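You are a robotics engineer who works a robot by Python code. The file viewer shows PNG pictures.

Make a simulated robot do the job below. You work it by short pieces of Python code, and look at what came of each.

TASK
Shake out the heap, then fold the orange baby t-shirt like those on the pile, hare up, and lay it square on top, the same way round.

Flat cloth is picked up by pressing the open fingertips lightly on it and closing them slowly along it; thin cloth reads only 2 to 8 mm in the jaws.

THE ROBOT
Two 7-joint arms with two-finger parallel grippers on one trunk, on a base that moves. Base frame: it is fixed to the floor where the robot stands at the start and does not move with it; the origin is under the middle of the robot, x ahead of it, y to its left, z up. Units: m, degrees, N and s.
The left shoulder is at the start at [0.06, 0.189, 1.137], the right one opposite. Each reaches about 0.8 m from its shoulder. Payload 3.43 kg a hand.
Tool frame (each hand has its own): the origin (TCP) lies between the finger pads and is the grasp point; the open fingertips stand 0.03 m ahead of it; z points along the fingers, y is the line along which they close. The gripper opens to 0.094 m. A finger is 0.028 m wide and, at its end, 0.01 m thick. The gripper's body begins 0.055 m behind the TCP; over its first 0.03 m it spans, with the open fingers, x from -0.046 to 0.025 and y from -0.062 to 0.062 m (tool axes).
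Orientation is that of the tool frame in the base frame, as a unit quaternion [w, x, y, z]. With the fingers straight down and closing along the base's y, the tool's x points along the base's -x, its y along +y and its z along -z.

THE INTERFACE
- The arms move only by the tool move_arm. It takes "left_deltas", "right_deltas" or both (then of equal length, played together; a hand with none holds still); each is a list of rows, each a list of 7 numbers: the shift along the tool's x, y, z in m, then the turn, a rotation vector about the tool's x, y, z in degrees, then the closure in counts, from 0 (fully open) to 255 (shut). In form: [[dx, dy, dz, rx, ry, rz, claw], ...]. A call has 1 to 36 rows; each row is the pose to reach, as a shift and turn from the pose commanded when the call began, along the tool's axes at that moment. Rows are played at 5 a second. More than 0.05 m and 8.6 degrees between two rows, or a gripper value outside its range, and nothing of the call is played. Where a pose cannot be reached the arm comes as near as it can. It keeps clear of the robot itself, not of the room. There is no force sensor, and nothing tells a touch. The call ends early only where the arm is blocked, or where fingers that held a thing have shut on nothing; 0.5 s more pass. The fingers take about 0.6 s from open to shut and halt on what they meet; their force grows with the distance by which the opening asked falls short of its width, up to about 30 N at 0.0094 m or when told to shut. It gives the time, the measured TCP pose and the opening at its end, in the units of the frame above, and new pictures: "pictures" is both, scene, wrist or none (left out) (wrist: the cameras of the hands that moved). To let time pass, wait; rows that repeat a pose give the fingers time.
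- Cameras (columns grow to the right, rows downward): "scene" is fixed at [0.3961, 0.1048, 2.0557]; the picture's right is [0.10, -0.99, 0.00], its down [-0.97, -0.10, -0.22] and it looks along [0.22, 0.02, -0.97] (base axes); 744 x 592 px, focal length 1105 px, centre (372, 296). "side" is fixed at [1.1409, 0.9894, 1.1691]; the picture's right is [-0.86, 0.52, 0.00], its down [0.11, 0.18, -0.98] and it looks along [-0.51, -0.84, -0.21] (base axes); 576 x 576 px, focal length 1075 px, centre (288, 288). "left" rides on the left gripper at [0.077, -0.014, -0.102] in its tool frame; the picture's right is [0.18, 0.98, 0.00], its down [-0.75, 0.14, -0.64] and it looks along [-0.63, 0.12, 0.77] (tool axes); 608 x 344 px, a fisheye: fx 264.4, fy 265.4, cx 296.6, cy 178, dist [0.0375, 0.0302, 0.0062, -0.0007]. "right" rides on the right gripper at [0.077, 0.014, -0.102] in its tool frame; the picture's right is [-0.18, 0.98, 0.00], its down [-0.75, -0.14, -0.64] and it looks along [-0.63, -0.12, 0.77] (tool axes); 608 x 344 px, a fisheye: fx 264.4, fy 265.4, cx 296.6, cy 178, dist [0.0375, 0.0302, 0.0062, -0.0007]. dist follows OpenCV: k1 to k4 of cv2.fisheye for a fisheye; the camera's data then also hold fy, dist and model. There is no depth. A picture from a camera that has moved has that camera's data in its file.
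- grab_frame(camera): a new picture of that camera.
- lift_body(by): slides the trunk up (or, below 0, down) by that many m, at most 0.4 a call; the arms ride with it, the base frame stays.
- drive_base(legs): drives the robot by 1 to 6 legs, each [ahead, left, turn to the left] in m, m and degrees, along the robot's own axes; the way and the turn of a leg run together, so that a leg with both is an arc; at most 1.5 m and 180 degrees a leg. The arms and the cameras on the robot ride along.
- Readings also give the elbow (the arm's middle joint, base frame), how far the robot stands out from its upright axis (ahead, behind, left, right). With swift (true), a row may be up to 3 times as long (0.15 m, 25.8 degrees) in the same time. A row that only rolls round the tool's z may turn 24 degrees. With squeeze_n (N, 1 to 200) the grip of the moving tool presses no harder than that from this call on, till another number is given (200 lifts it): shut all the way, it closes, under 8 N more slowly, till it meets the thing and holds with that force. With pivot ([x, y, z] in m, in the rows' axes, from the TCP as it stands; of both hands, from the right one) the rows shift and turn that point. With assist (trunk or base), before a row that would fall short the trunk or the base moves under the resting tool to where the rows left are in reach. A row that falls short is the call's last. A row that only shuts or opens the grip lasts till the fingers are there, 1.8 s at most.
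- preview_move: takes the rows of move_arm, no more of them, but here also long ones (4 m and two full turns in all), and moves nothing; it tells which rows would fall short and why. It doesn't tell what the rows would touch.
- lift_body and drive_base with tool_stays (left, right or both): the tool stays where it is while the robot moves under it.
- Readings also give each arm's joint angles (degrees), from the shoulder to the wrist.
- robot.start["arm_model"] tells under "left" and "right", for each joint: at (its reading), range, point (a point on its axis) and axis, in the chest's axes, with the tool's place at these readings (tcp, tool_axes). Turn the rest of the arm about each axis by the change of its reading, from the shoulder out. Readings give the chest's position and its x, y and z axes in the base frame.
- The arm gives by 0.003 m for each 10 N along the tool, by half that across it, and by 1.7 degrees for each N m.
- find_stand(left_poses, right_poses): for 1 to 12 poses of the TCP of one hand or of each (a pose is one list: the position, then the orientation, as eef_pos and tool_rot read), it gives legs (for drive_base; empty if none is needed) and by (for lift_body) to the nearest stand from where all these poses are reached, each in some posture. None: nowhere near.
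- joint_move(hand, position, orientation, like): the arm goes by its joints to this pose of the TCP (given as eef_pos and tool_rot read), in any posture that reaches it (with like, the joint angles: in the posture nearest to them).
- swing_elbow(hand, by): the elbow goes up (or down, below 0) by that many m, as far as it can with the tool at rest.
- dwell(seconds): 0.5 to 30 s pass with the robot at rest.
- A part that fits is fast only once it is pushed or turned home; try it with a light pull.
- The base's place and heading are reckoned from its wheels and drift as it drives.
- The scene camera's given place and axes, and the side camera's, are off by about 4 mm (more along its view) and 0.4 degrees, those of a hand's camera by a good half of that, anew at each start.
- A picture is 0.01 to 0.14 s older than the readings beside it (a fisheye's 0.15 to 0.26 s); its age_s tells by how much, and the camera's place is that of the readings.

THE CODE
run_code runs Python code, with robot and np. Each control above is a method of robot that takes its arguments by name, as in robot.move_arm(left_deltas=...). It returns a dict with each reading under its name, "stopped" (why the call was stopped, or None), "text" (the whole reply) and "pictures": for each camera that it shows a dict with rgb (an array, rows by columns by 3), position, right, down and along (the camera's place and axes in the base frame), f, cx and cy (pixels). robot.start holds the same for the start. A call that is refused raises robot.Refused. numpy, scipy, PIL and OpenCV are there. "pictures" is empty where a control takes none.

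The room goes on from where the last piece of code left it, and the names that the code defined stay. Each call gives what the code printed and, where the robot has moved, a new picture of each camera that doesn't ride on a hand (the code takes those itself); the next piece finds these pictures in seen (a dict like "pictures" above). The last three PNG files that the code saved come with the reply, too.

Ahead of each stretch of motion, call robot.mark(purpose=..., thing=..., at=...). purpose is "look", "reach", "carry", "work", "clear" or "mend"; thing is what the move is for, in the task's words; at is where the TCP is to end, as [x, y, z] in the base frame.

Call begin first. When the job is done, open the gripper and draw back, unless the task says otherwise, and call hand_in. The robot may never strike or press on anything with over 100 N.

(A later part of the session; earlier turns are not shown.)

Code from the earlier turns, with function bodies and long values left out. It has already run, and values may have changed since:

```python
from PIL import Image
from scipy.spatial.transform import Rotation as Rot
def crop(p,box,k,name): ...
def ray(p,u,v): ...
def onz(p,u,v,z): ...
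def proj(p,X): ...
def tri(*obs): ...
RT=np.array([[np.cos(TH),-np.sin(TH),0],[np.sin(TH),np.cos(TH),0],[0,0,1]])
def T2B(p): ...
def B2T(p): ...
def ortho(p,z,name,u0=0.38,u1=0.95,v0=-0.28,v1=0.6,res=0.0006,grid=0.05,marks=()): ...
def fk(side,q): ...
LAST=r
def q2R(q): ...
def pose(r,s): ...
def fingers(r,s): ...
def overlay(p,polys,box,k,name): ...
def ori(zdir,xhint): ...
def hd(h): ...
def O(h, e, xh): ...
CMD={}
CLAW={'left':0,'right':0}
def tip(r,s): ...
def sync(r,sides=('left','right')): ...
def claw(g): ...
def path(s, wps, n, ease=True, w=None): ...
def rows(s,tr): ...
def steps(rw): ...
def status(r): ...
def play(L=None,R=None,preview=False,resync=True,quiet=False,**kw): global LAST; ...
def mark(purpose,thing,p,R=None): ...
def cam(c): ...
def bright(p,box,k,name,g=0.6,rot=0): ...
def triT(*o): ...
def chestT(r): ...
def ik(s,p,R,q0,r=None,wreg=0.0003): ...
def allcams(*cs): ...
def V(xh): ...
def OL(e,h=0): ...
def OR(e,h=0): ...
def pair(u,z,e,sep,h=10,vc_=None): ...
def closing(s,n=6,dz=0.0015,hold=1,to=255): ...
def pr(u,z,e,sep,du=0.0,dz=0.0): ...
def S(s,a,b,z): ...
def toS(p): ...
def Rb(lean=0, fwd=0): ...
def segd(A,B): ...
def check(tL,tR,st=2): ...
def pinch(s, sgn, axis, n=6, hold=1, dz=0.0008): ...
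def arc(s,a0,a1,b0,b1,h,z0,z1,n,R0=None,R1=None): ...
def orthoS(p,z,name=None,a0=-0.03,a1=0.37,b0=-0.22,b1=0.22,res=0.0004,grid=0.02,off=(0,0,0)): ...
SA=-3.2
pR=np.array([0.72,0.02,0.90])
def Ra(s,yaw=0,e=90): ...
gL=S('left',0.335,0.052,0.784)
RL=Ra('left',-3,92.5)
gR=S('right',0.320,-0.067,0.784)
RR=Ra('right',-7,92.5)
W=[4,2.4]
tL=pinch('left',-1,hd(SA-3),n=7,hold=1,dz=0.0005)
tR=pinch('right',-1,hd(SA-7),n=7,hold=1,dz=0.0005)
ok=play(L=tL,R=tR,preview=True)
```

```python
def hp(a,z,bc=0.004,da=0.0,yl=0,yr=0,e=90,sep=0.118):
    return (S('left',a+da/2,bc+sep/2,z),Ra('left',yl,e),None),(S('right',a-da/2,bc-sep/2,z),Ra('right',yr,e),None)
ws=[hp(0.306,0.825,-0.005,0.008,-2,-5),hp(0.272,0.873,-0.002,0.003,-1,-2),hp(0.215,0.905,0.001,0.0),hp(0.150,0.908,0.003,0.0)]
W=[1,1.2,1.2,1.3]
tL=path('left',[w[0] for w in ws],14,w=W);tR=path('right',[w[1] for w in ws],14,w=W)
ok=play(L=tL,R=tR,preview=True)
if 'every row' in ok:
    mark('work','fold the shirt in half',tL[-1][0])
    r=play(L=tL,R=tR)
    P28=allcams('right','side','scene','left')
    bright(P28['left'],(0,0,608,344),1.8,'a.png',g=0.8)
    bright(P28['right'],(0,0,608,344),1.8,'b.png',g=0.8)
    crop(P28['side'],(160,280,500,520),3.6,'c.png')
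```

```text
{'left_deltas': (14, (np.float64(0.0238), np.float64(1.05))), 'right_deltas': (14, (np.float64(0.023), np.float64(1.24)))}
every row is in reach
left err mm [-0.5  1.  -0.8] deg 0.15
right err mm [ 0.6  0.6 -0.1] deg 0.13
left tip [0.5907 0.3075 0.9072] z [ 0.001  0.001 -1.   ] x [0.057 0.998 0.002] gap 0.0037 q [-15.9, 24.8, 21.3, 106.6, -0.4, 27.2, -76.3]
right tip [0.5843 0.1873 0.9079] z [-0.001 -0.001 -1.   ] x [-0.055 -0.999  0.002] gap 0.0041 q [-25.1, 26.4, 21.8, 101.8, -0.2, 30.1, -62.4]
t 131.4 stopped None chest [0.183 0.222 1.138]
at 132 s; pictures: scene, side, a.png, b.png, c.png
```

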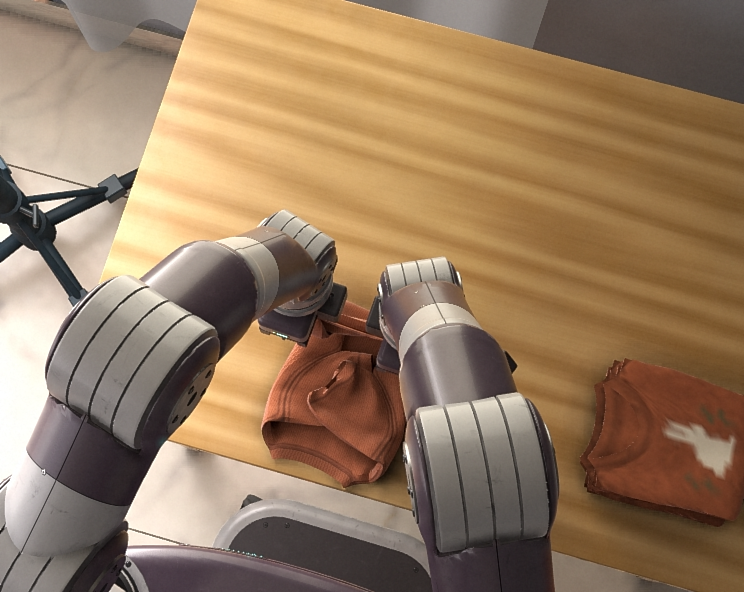

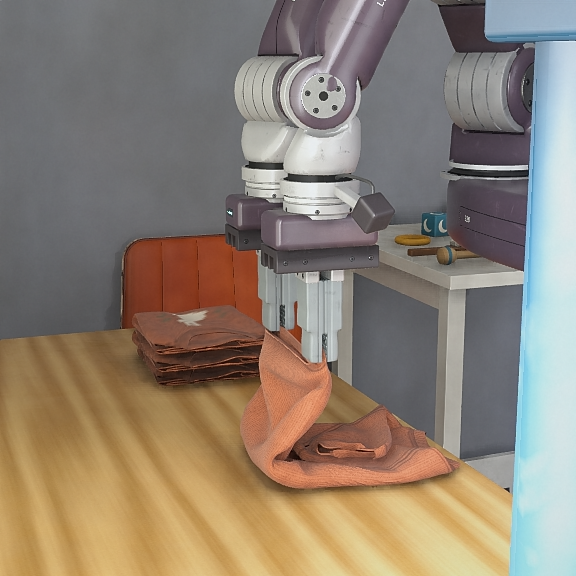

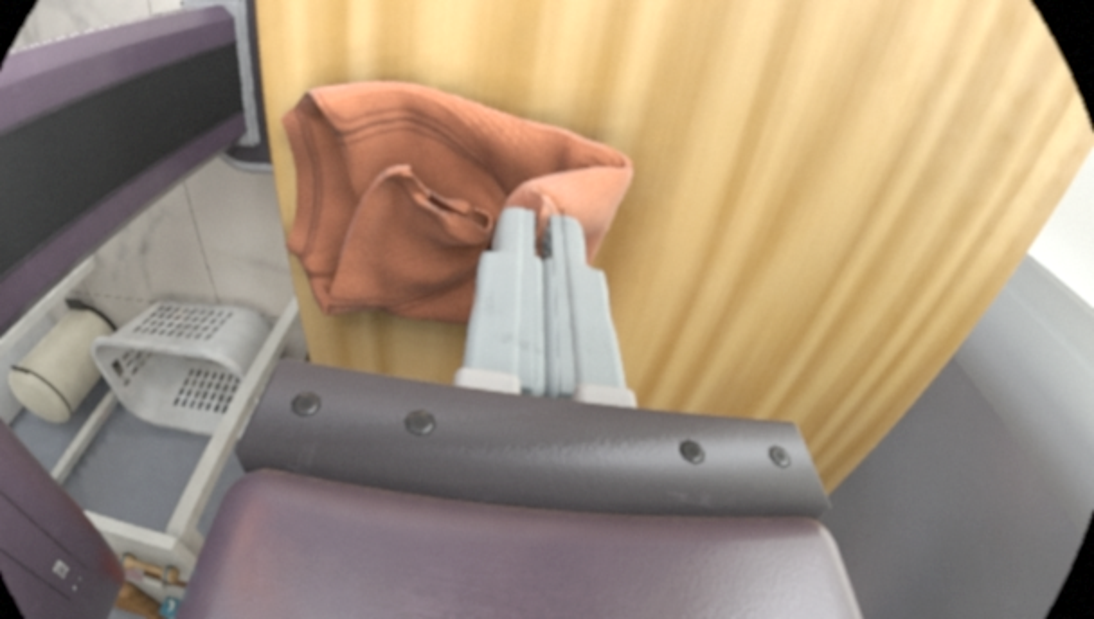

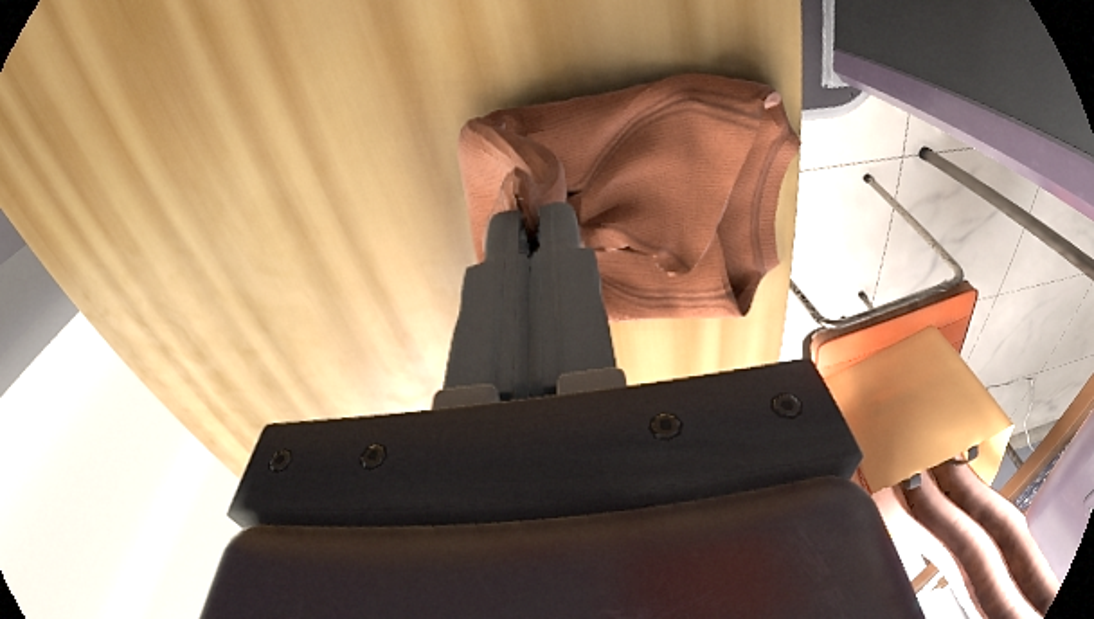

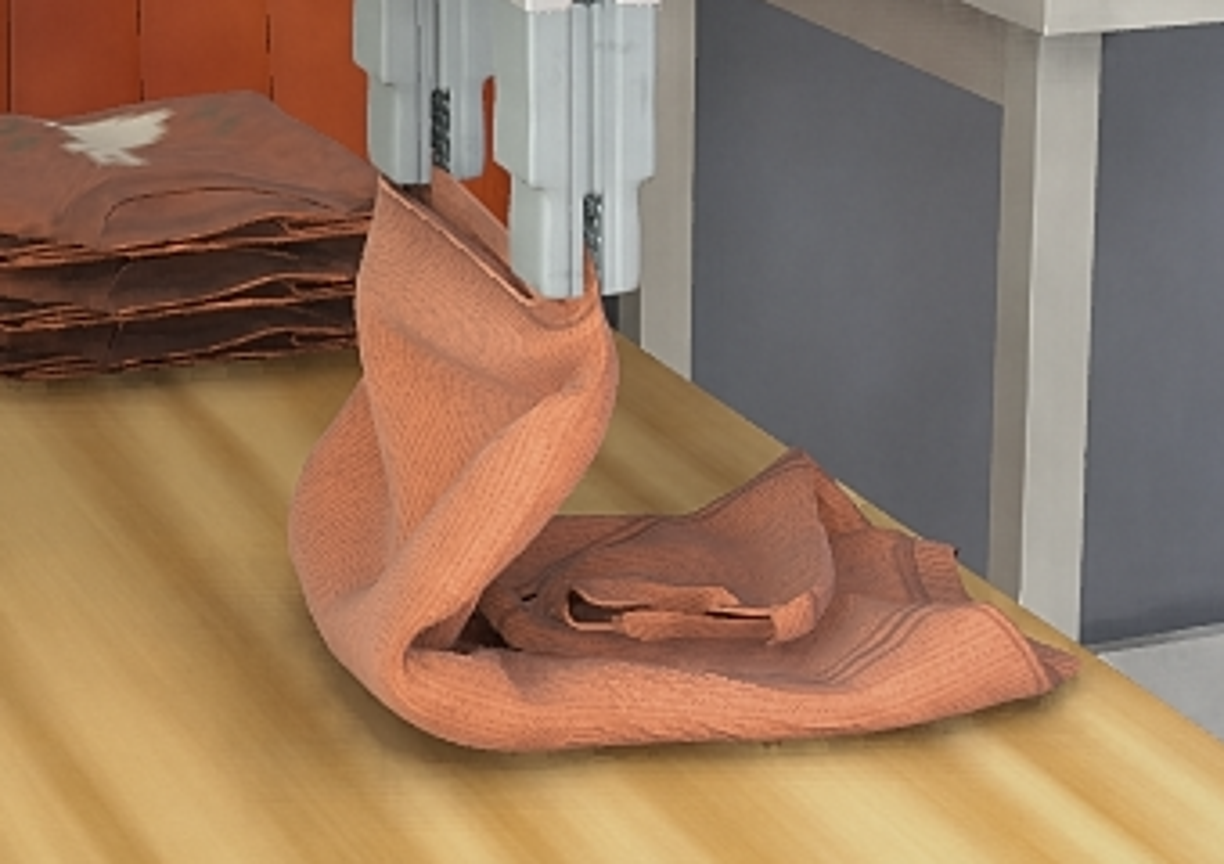

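```python
ws=[hp(0.10,0.892,0.004),hp(0.056,0.858,0.004),hp(0.034,0.822,0.004)]
W=[1.1,1.2,1.1]
tL=path('left',[w[0] for w in ws],11,w=W);tR=path('right',[w[1] for w in ws],11,w=W)
ok=play(L=tL,R=tR,preview=True)
if 'every row' in ok:
    mark('work','fold the shirt in half',tL[-1][0])
    r=play(L=tL,R=tR)
    P29=allcams('right','side','scene','left')
    bright(P29['left'],(100,0,520,260),2.6,'a.png',g=0.8)
    bright(P29['right'],(100,0,520,260),2.6,'b.png',g=0.8)
    crop(P29['side'],(220,340,500,520),4.6,'c.png')
```

```text
{'left_deltas': (11, (np.float64(0.0195), np.float64(0.05))), 'right_deltas': (11, (np.float64(0.0194), np.float64(0.05)))}
every row is in reach
left err mm [-0.2 -0.1 -0.8] deg 0.15
right err mm [-0.5  0.5  0.5] deg 0.17
left tip [0.4753 0.3139 0.8212] z [ 0.001  0.001 -1.   ] x [0.057 0.998 0.002] gap 0.0037 q [-22.1, 18.4, 45.9, 114.3, -8.1, 1.4, -62.4]
right tip [0.4674 0.1947 0.8225] z [-0.003 -0.    -1.   ] x [-0.055 -0.999  0.   ] gap 0.0041 q [-36.2, 25.9, 36.1, 113.9, 1.2, 4.2, -52.7]
t 134.7 stopped None chest [0.182 0.222 1.138]
at 135 s; pictures: scene, side, a.png, b.png, c.png
```

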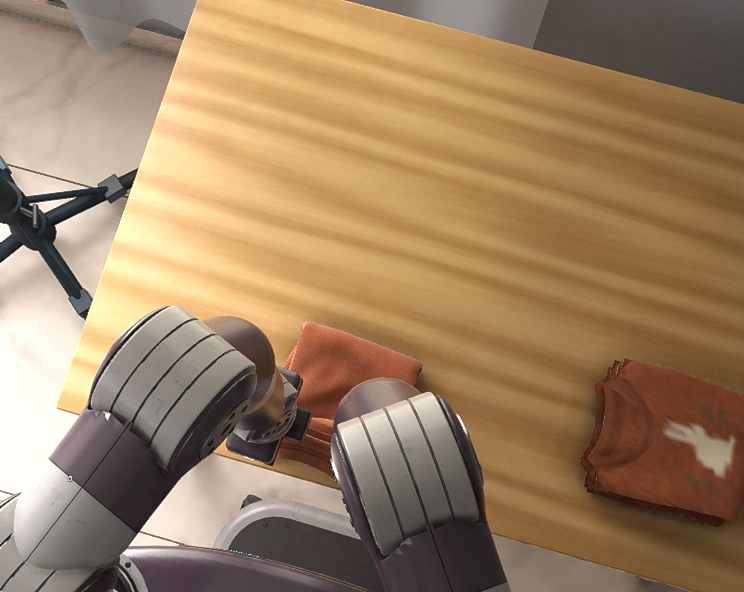

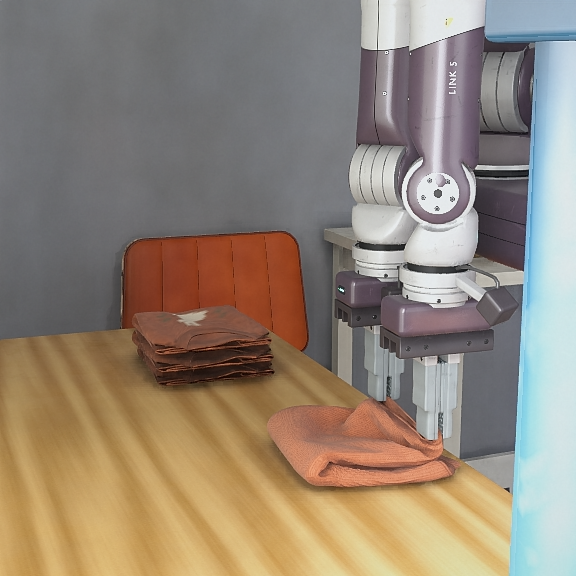

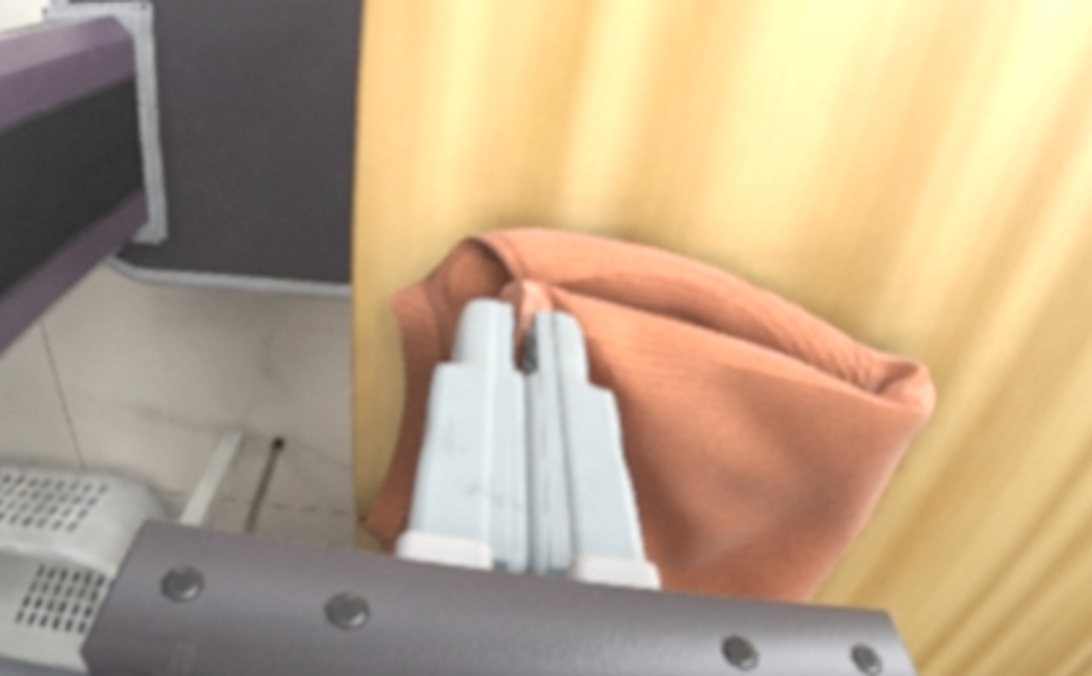

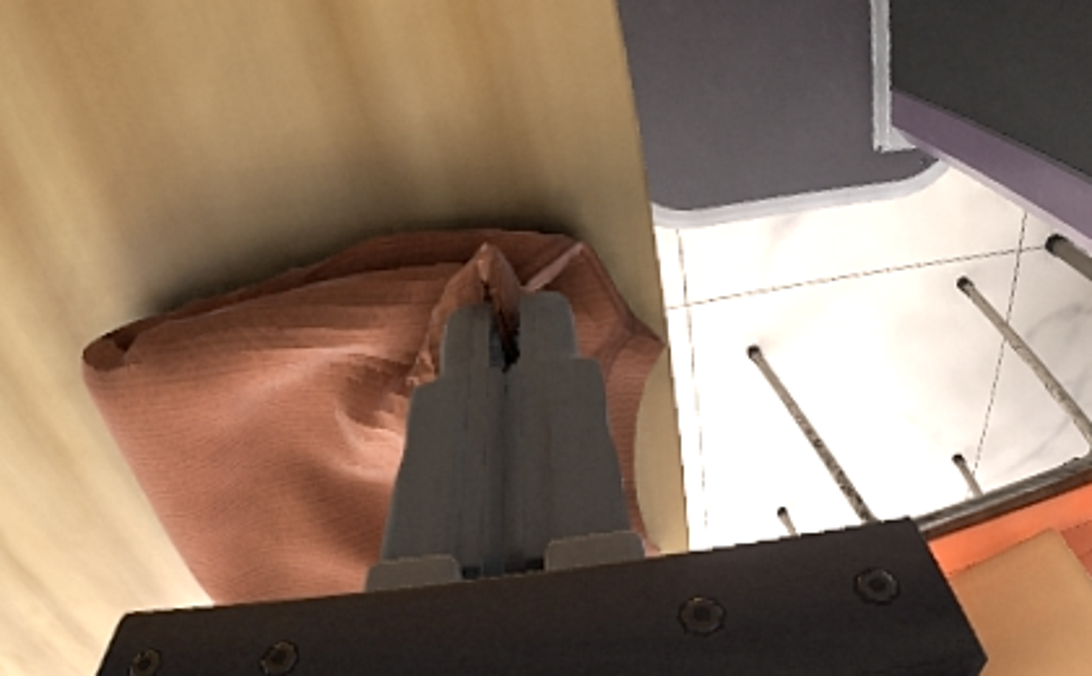

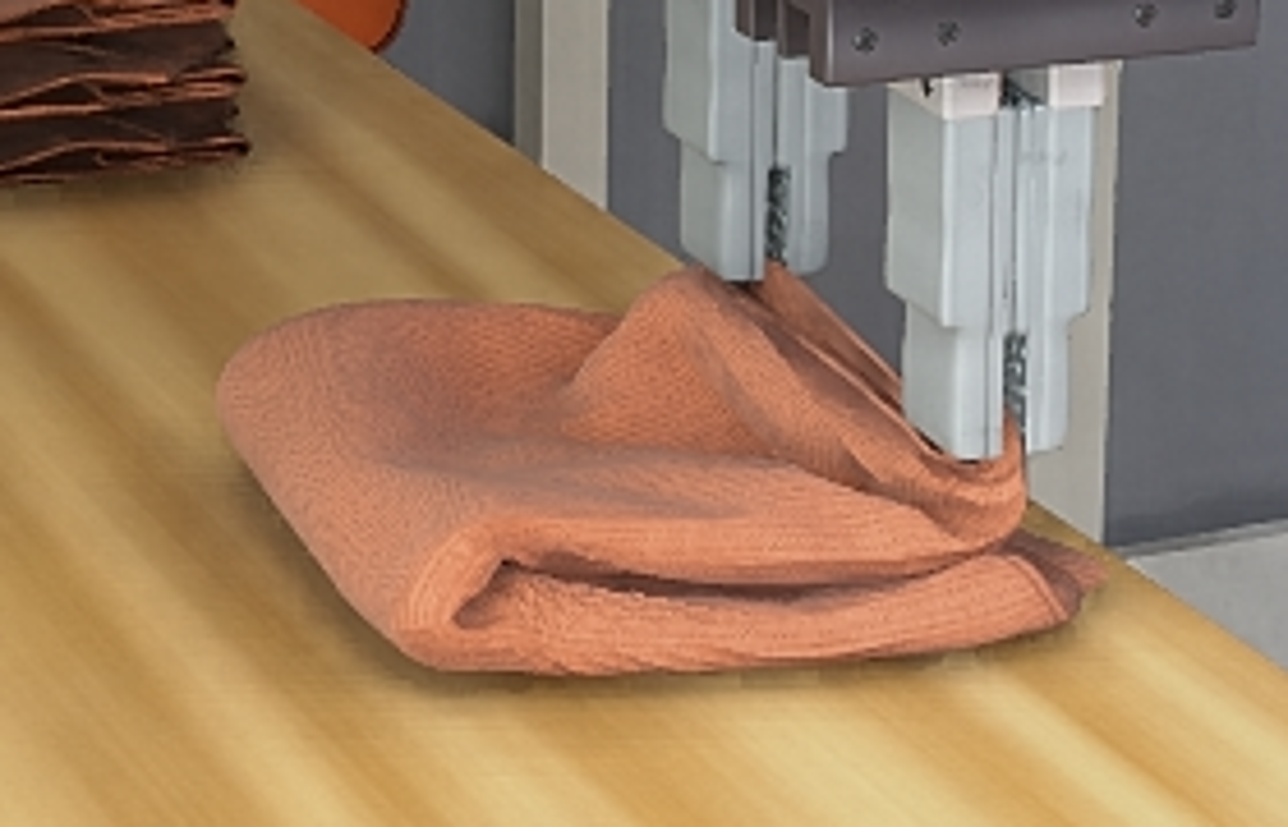

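```python
a=orthoS(P29['scene'],0.797,None,a0=-0.03,a1=0.22,b0=-0.11,b1=0.11,res=0.00045)
b=orthoS(P29['left'],0.803,None,a0=-0.03,a1=0.22,b0=-0.11,b1=0.11,res=0.00045,off=(0.004,-0.001,0.005))
c=orthoS(P29['right'],0.803,None,a0=-0.03,a1=0.22,b0=-0.11,b1=0.11,res=0.00045,off=(0.003,-0.003,0.005))
Image.fromarray(np.hstack([a,b,c])).save('a.png')
```

```text
at 135 s; pictures: a.png
```

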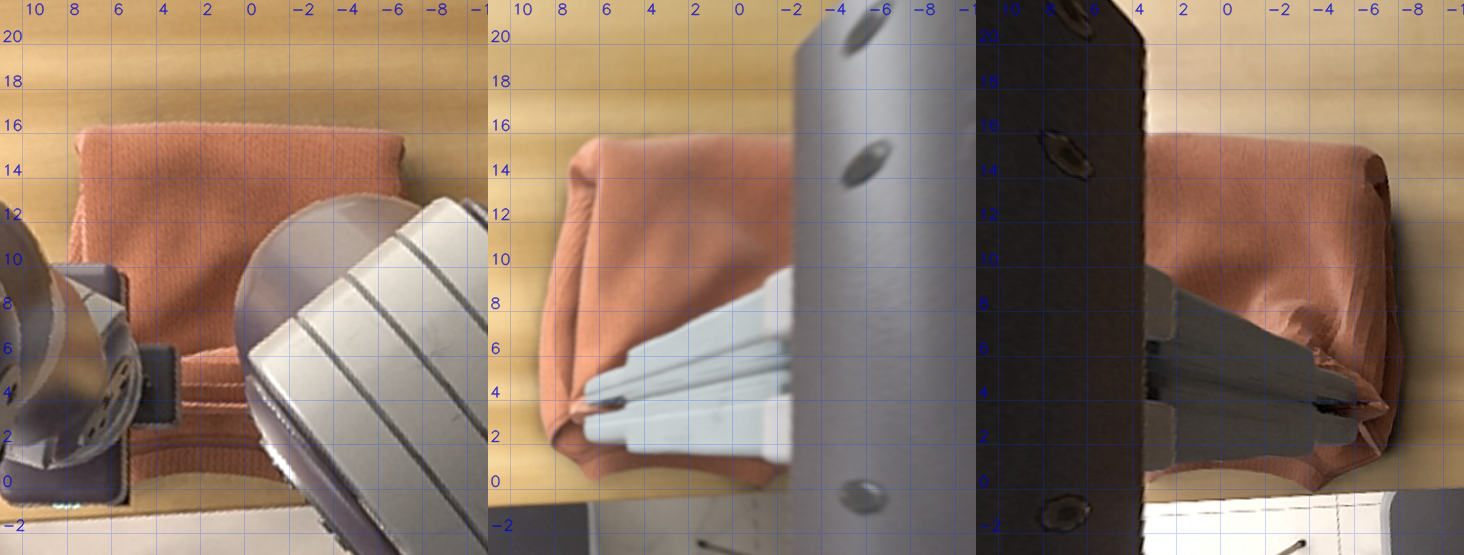

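```python
a,b=hp(0.024,0.797,0.004)
a2,b2=hp(0.010,0.798,0.004);a3,b3=hp(0.012,0.84,0.004);a4,b4=hp(0.11,0.865,0.004,sep=0.122);a5,b5=hp(0.190,0.84,0.003)
W=[2,1.6,1.6,2.4,2.4]
G=[255,claw(0.034),claw(0.036),claw(0.02),claw(0.006)]
tL=path('left',[(x[0],x[1],g) for x,g in zip((a,a2,a3,a4,a5),G)],20,w=W)
tR=path('right',[(x[0],x[1],g) for x,g in zip((b,b2,b3,b4,b5),G)],20,w=W)
ok=play(L=tL,R=tR,preview=True)
if 'every row' in ok:
    mark('clear','hem of the orange baby t-shirt',tL[-1][0])
    r=play(L=tL,R=tR)
    P30=allcams('right','side','scene','left')
    bright(P30['left'],(0,0,420,280),2.6,'a.png',g=0.8)
    bright(P30['right'],(188,0,608,280),2.6,'b.png',g=0.8)
    crop(P30['side'],(220,340,500,520),4.6,'c.png')
```

```text
{'left_deltas': (20, (np.float64(0.0301), np.float64(0.04))), 'right_deltas': (20, (np.float64(0.03), np.float64(0.05)))}
every row is in reach
left err mm [ 0.6  0.6 -0.1] deg 0.37
right err mm [ 0.4 -0.3 -0.1] deg 0.25
left tip [0.6318 0.3049 0.8399] z [-0.006  0.002 -1.   ] x [0.055 0.999 0.002] gap 0.0067 q [-14.5, 37.5, 26.7, 90.6, -0.1, 25.4, -77.7]
right tip [0.624  0.1842 0.8399] z [ 0.    -0.003 -1.   ] x [-0.059 -0.998  0.003] gap 0.0078 q [-22.5, 39.4, 25.2, 88.4, -0.4, 26.9, -64.6]
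t 139.2 stopped None chest [0.183 0.222 1.142]
at 139 s; pictures: scene, side, a.png, b.png, c.png
```

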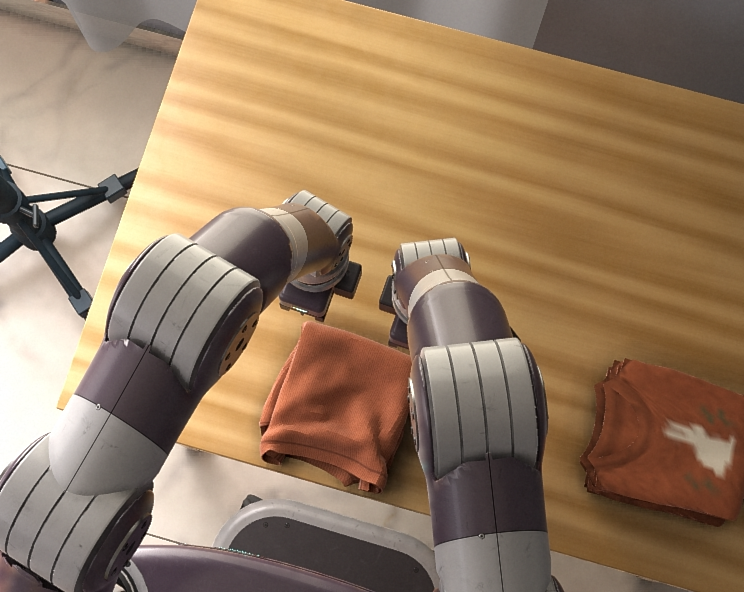

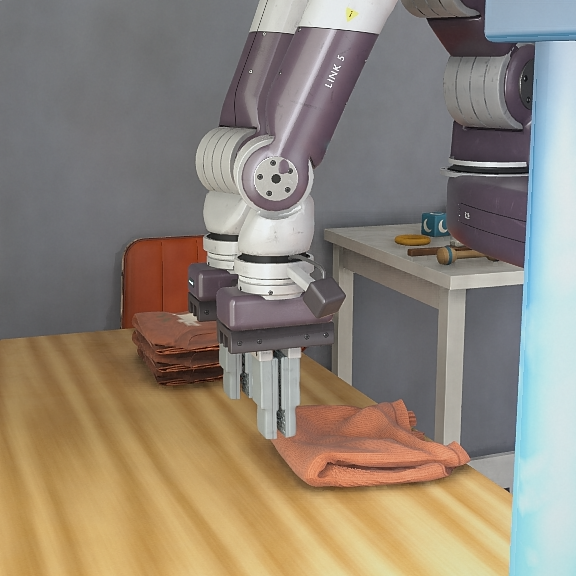

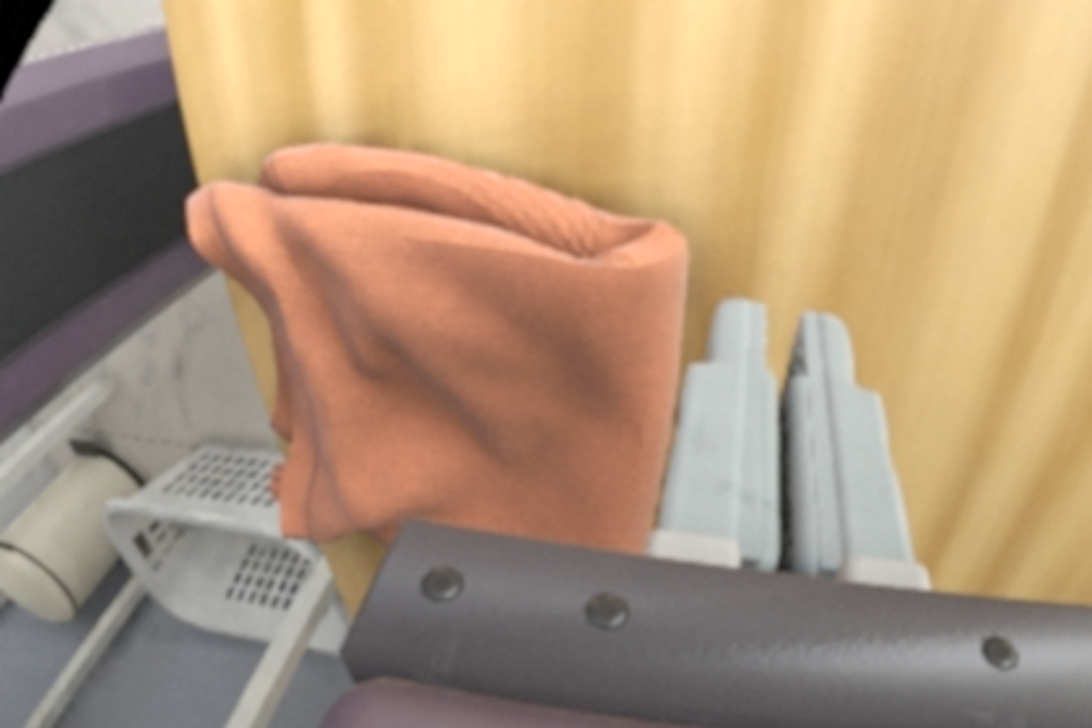

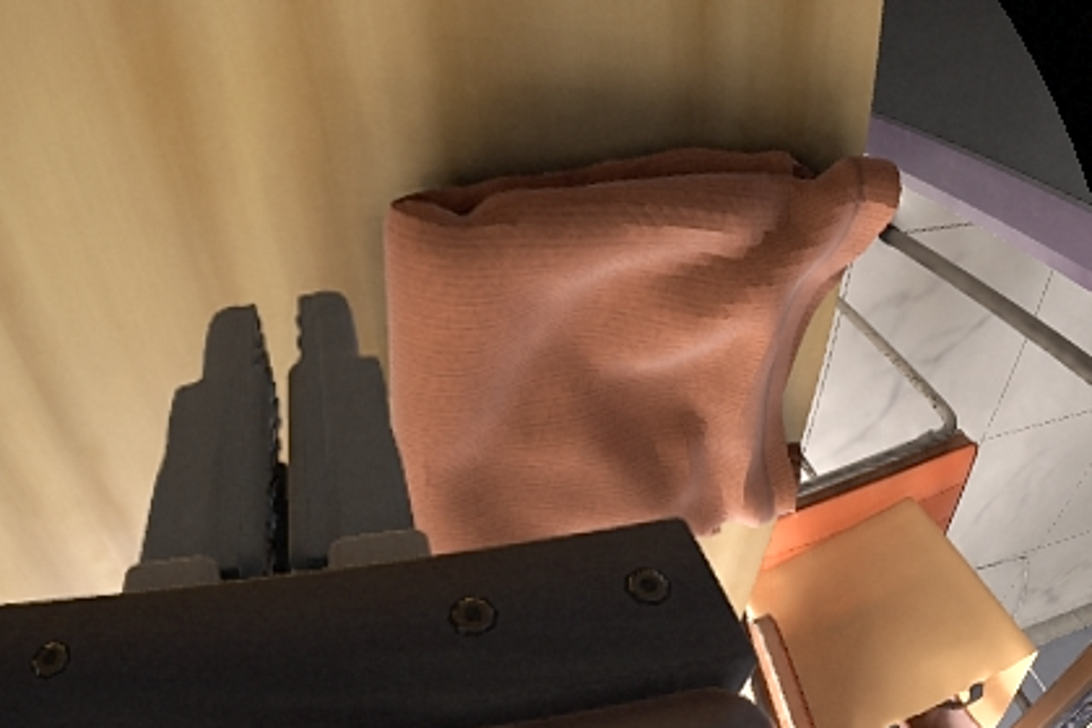

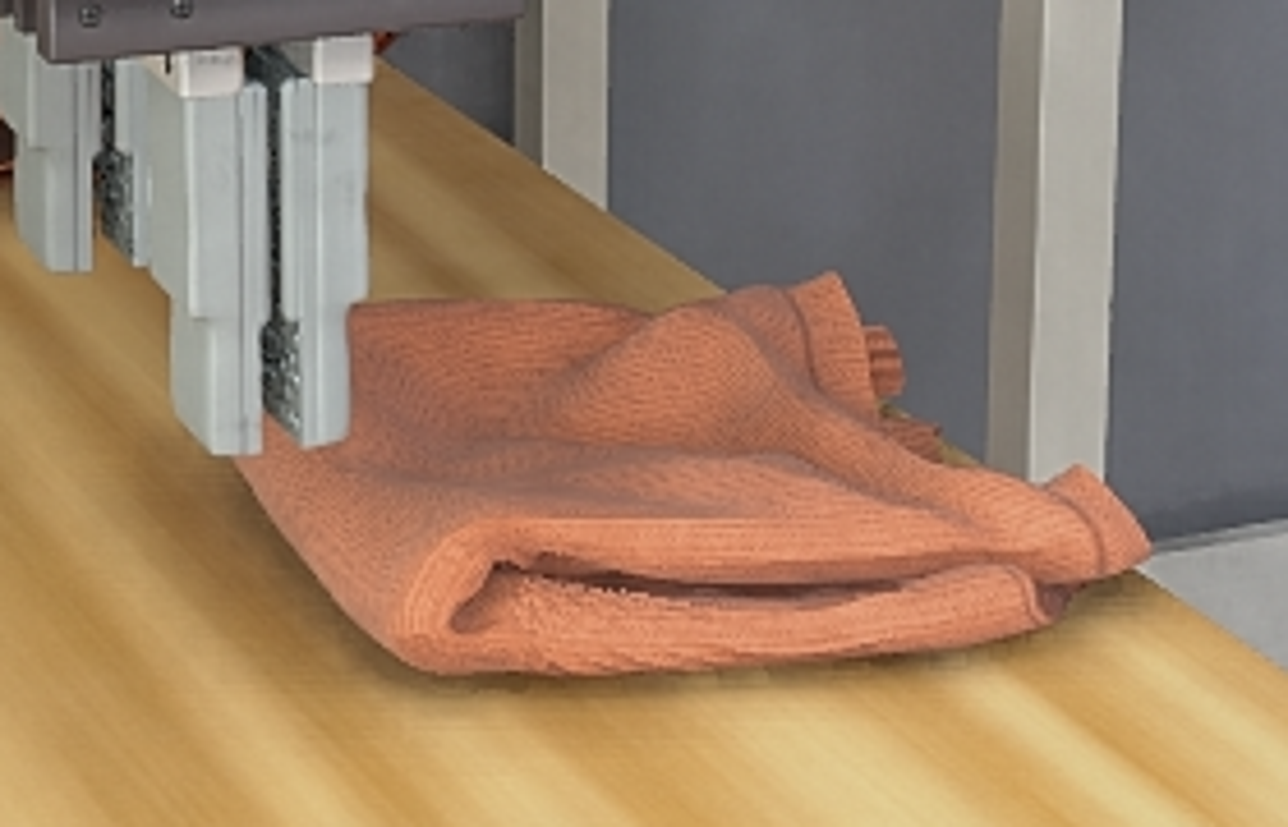

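```python
a=orthoS(P30['scene'],0.80,'a.png',a0=-0.03,a1=0.20,b0=-0.11,b1=0.11,res=0.00022)
```

```text
at 139 s; pictures: a.png
```

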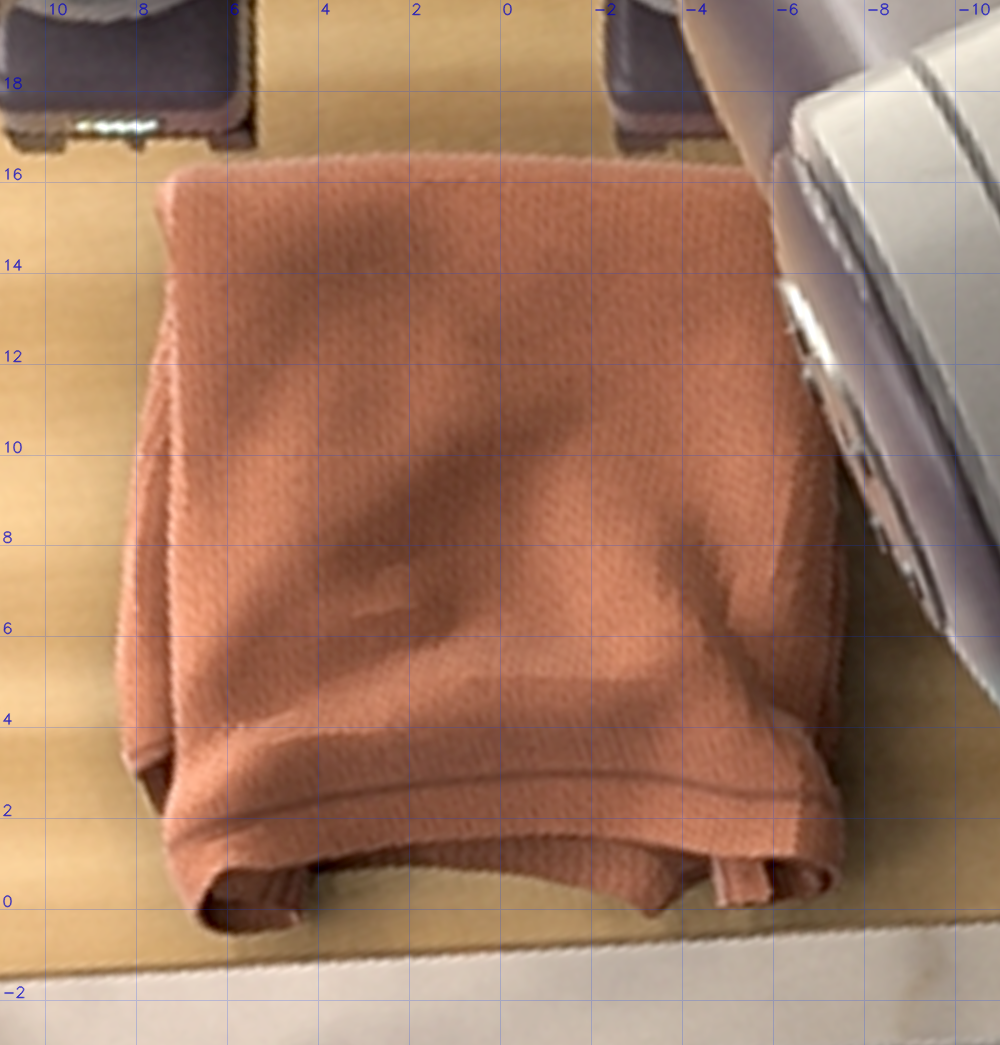

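```python
ws=[hp(0.135,0.84,0.003,sep=0.116),hp(0.122,0.801,0.003,sep=0.112),hp(0.130,0.797,0.003,sep=0.112),hp(0.141,0.796,0.003,sep=0.112)]
W=[2,2.2,1.2,1.6]
tL=path('left',[w[0] for w in ws],14,w=W);tR=path('right',[w[1] for w in ws],14,w=W)
tL=[(p,R,claw(0.006)) for p,R,c in tL];tR=[(p,R,claw(0.006)) for p,R,c in tR]
ok=play(L=tL,R=tR,preview=True)
if 'every row' in ok:
    mark('work','smooth the half fold of the orange baby t-shirt',tL[-1][0])
    r=play(L=tL,R=tR,resync=False)
    P31=allcams('right','side','scene','left')
    orthoS(P31['scene'],0.80,'a.png',a0=-0.03,a1=0.20,b0=-0.11,b1=0.11,res=0.0003)
    Image.fromarray(np.hstack([P31['left']['rgb'],P31['right']['rgb']])).resize((1824,516),Image.BICUBIC).save('b.png')
    crop(P31['side'],(220,340,500,520),4.6,'c.png')
```

```text
{'left_deltas': (14, (np.float64(0.0188), np.float64(0.11))), 'right_deltas': (14, (np.float64(0.0187), np.float64(0.08)))}
every row is in reach
left err mm [ 0.5 -0.9  0.7] deg 0.34
right err mm [-0.5  0.3  0.4] deg 0.33
left tip [0.5826 0.3031 0.7967] z [ 0.004 -0.001 -1.   ] x [ 0.052  0.999 -0.001] gap 0.0059 q [-16.9, 37.3, 33.5, 96.1, -0.5, 13.0, -74.8]
right tip [0.5743 0.1905 0.7964] z [-0.     0.006 -1.   ] x [-0.056 -0.998 -0.006] gap 0.0059 q [-25.9, 39.6, 31.5, 93.1, 1.0, 15.6, -62.7]
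t 142.3 stopped None chest [0.183 0.222 1.142]
at 142 s; pictures: scene, side, a.png, b.png, c.png
```

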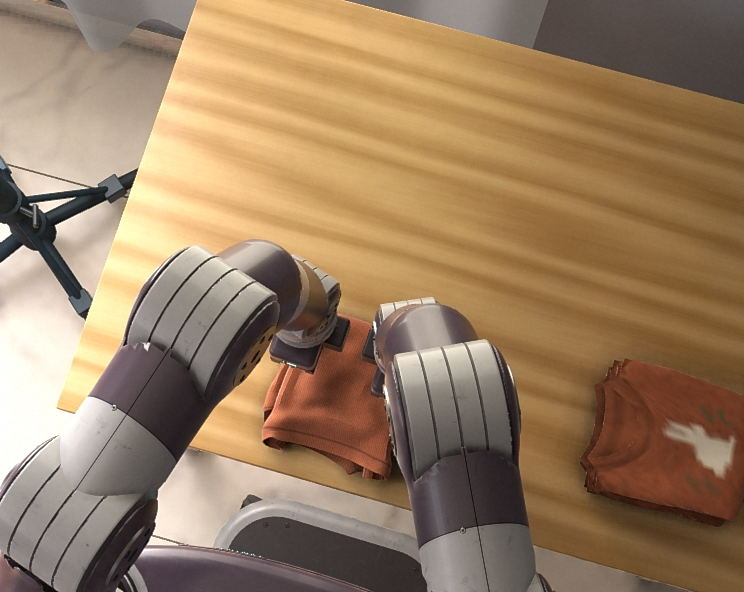

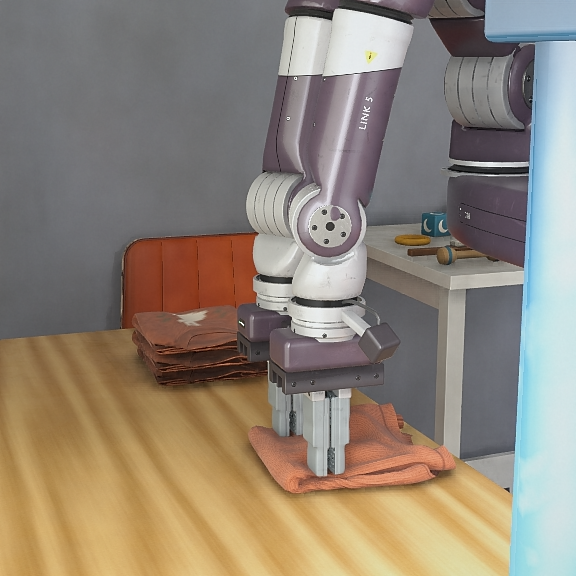

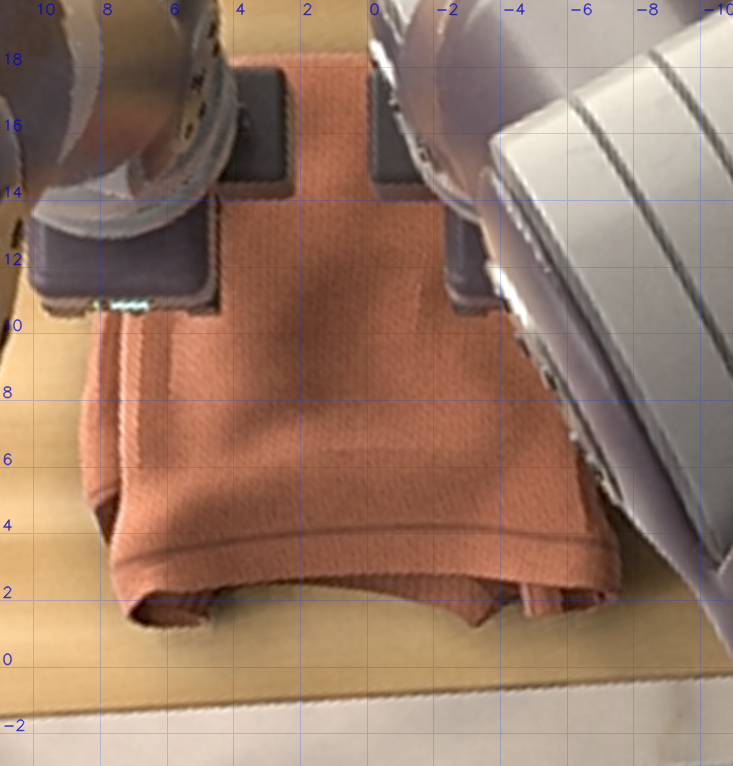

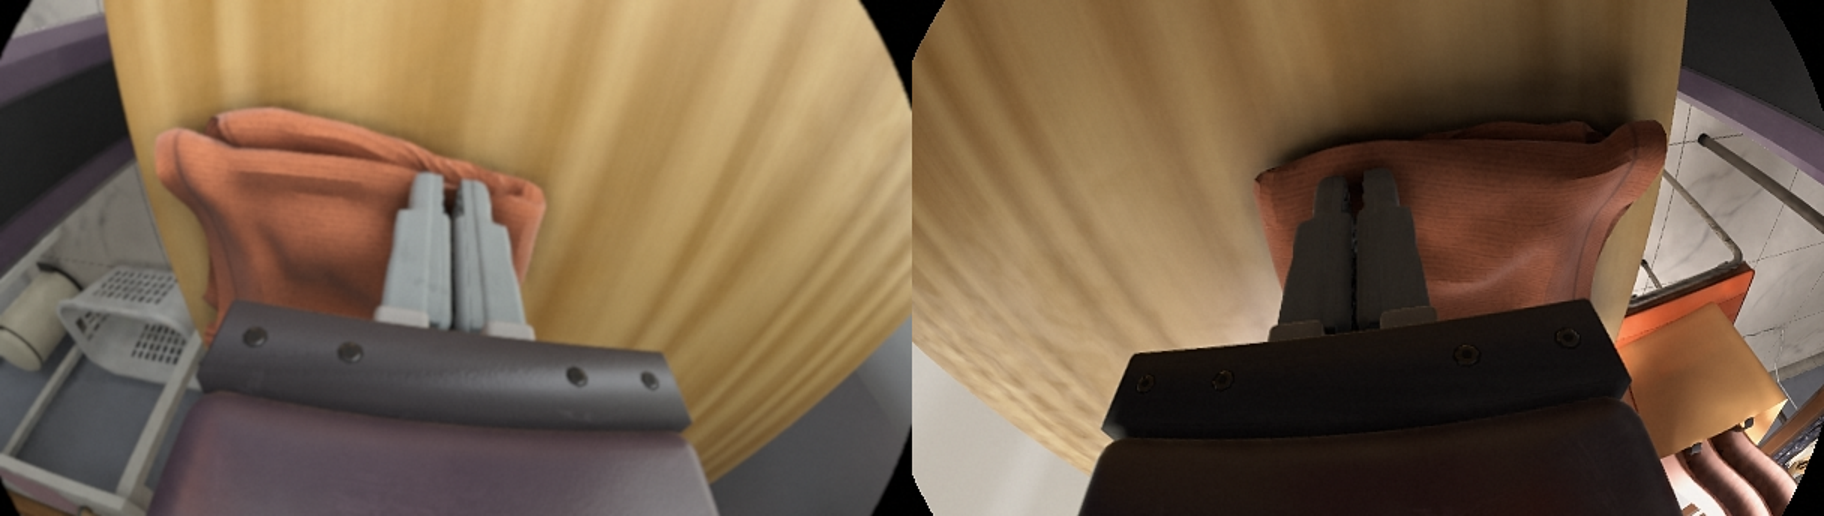

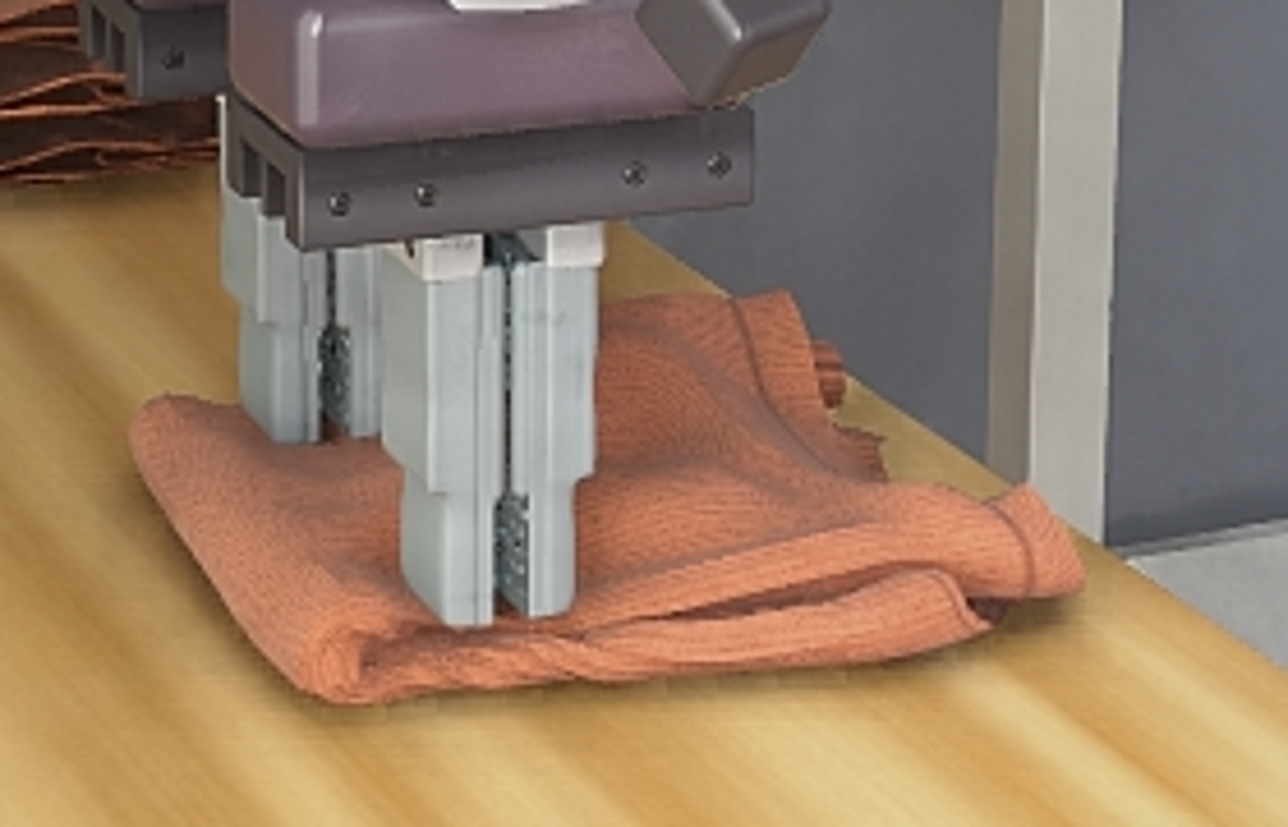

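```python
def fake(u,v,h,z=1.142):
    Rz=Rot.from_euler('z',h,degrees=True).as_matrix()
    return {'chest position':T2B([u,v,z]),'chest axes':(RT@Rz).T}
def caps(s,q,r):
    c,Rc=chestT(r);p,R,pts=fk(s,q)
    P=np.vstack([pts[1:],p-0.06*R[:,2]])@Rc.T+c
    return P
def solve(s,p,R,seeds,r):
    out=[]
    for q0 in seeds:
        q,e=ik(s,p,R,np.array(q0,float),r)
        if e<0.003: out.append(q)
    return out
PC={'left':([0.434,0.313,0.792],O(-5,35,85)),'right':([0.434,0.197,0.792],O(5,35,-85))}
for ub in (0.0,-0.05):
    r_=fake(ub,0.22,-0.7)
    for s in PC: print(ub,s,solve(s,*PC[s],[[0,40,30,100,0,-50,-90]],r_))
print()
for e in (45,60):
  PF={'left':([0.521,-0.08,0.857],O(-86,e,184)),'right':([0.637,-0.08,0.857],O(-94,e,-4))}
  for bp in [(0.2,0.22,0),(0.2,0.1,0),(0.2,0.0,0),(0.2,-0.08,0),(0.2,0.1,-25),(0.2,0.2,-25)]:
    r_=fake(*bp)
    sl=solve('left',*PF['left'],[[-30,30,30,100,60,-40,-90],[-30,30,30,100,-60,-40,0],[-30,30,30,100,60,40,-90]],r_)
    sr=solve('right',*PF['right'],[[-20,40,20,90,120,-60,-90],[-20,40,20,90,120,-60,90],[-20,40,20,90,-60,50,-90]],r_)
    print(e,bp,'L',[q.round().astype(int).tolist() for q in sl],'R',[q.round().astype(int).tolist() for q in sr],segd(caps('left',sl[0],r_),caps('right',sr[0],r_)) if sl and sr else None)
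```

```text
0.0 left [array([-22.6,  49.5,  48.8, 105.2,  15.2, -77.4, -82.6])]
0.0 right [array([-39.7,  51.3,  42.6, 102. ,  29.5, -68.6, -80.5])]
-0.05 left [array([-17.9,  51.1,  42.8, 101. ,  11.9, -69.5, -86.3])]
-0.05 right [array([-33.3,  53.4,  37.7,  97.4,  25.2, -62.6, -85.6])]

45 (0.2, 0.22, 0) L [[-52, 41, 38, 76, 122, 28, -61], [-52, 53, 15, 93, -51, -31, 111], [-52, 44, 33, 81, 125, 29, -63]] R [[-8, 34, 50, 71, 122, -54, 60], [-8, 48, 22, 92, 117, -51, 68], [-8, 48, 22, 93, -63, 51, -112]] 0.107
45 (0.2, 0.1, 0) L [[-39, 28, 51, 91, 123, 38, -77], [-39, 43, 24, 109, -50, -42, 95], [-39, 32, 43, 96, 125, 40, -80]] R [[-24, 44, 37, 72, 135, -62, 63], [-24, 53, 19, 85, 133, -59, 66]] 0.092
45 (0.2, 0.0, 0) L [[-22, 23, 54, 101, 114, 44, -87], [-22, 40, 27, 119, -59, -48, 84], [-22, 27, 48, 105, 116, 45, -89]] R [[-35, 56, 24, 65, 145, -71, 62], [-35, 61, 13, 73, 144, -70, 63]] 0.087
45 (0.2, -0.08, 0) L [[-5, 24, 52, 107, 101, 45, -93], [-5, 40, 26, 123, -72, -47, 77], [-5, 26, 49, 108, 102, 46, -94]] R [[-42, 69, 12, 53, 150, -82, 60], [-42, 72, 6, 58, 150, -82, 61]] 0.091
45 (0.2, 0.1, -25) L [[-17, 13, 66, 100, 136, 44, -89], [-17, 35, 34, 121, -38, -53, 81], [-17, 23, 52, 109, 139, 48, -94]] R [[-46, 63, 20, 56, 137, -71, 50], [-46, 67, 9, 64, 137, -70, 52]] 0.052
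45 (0.2, 0.2, -25) L [[-31, 23, 58, 87, 142, 35, -79], [-31, 40, 28, 108, -32, -42, 93], [-31, 31, 44, 97, 145, 38, -84]] R [[-35, 55, 28, 60, 129, -62, 49], [-35, 62, 12, 72, 128, -61, 51]] 0.056
60 (0.2, 0.22, 0) L [[-56, 54, 9, 88, 78, 15, -14], [-56, 59, -2, 94, -99, -15, 162], [-56, 54, 9, 87, 78, 15, -14]] R [[-1, 26, 51, 76, 131, -41, 47], [-1, 42, 20, 98, 124, -37, 56], [-1, 42, 20, 98, -56, 37, -124]] 0.102
60 (0.2, 0.1, 0) L [[-45, 31, 36, 95, 106, 20, -54], [-45, 45, 11, 112, -63, -22, 114], [-45, 32, 34, 96, 107, 20, -56]] R [[-18, 34, 40, 78, 141, -47, 54], [-18, 44, 19, 93, 138, -44, 58], [-18, 45, 19, 94, -42, 44, -122]] 0.097
60 (0.2, 0.0, 0) L [[-31, 20, 48, 102, 107, 26, -70], [-31, 38, 18, 122, -59, -29, 95], [-31, 22, 44, 105, 109, 26, -72]] R [[-30, 44, 28, 75, 150, -55, 57], [-30, 50, 16, 83, 149, -53, 58], [-30, 50, 16, 84, -31, 53, -122]] 0.093
60 (0.2, -0.08, 0) L [[-16, 17, 50, 109, 101, 29, -80], [-16, 36, 19, 128, -66, -31, 84], [-16, 18, 47, 110, 102, 29, -81]] R [[-38, 55, 19, 66, 156, -64, 58], [-38, 58, 12, 71, 156, -63, 58]] 0.091
60 (0.2, 0.1, -25) L [[-24, 9, 63, 97, 125, 22, -70], [-24, 33, 25, 122, -37, -30, 90], [-24, 15, 53, 103, 132, 24, -77]] R [[-41, 53, 22, 64, 146, -57, 43], [-41, 58, 11, 72, 145, -55, 44], [-41, 58, 11, 73, -35, 55, -136]] 0.064
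60 (0.2, 0.2, -25) L [[-35, 26, 46, 88, 119, 15, -52], [-35, 43, 14, 110, -43, -19, 109], [-35, 28, 42, 91, 122, 15, -56]] R [[-29, 48, 28, 66, 140, -50, 38], [-29, 55, 12, 78, 138, -48, 40], [-29, 55, 12, 78, -42, 48, -140]] 0.061
at 142 s; pictures: none, as the robot has not moved
```

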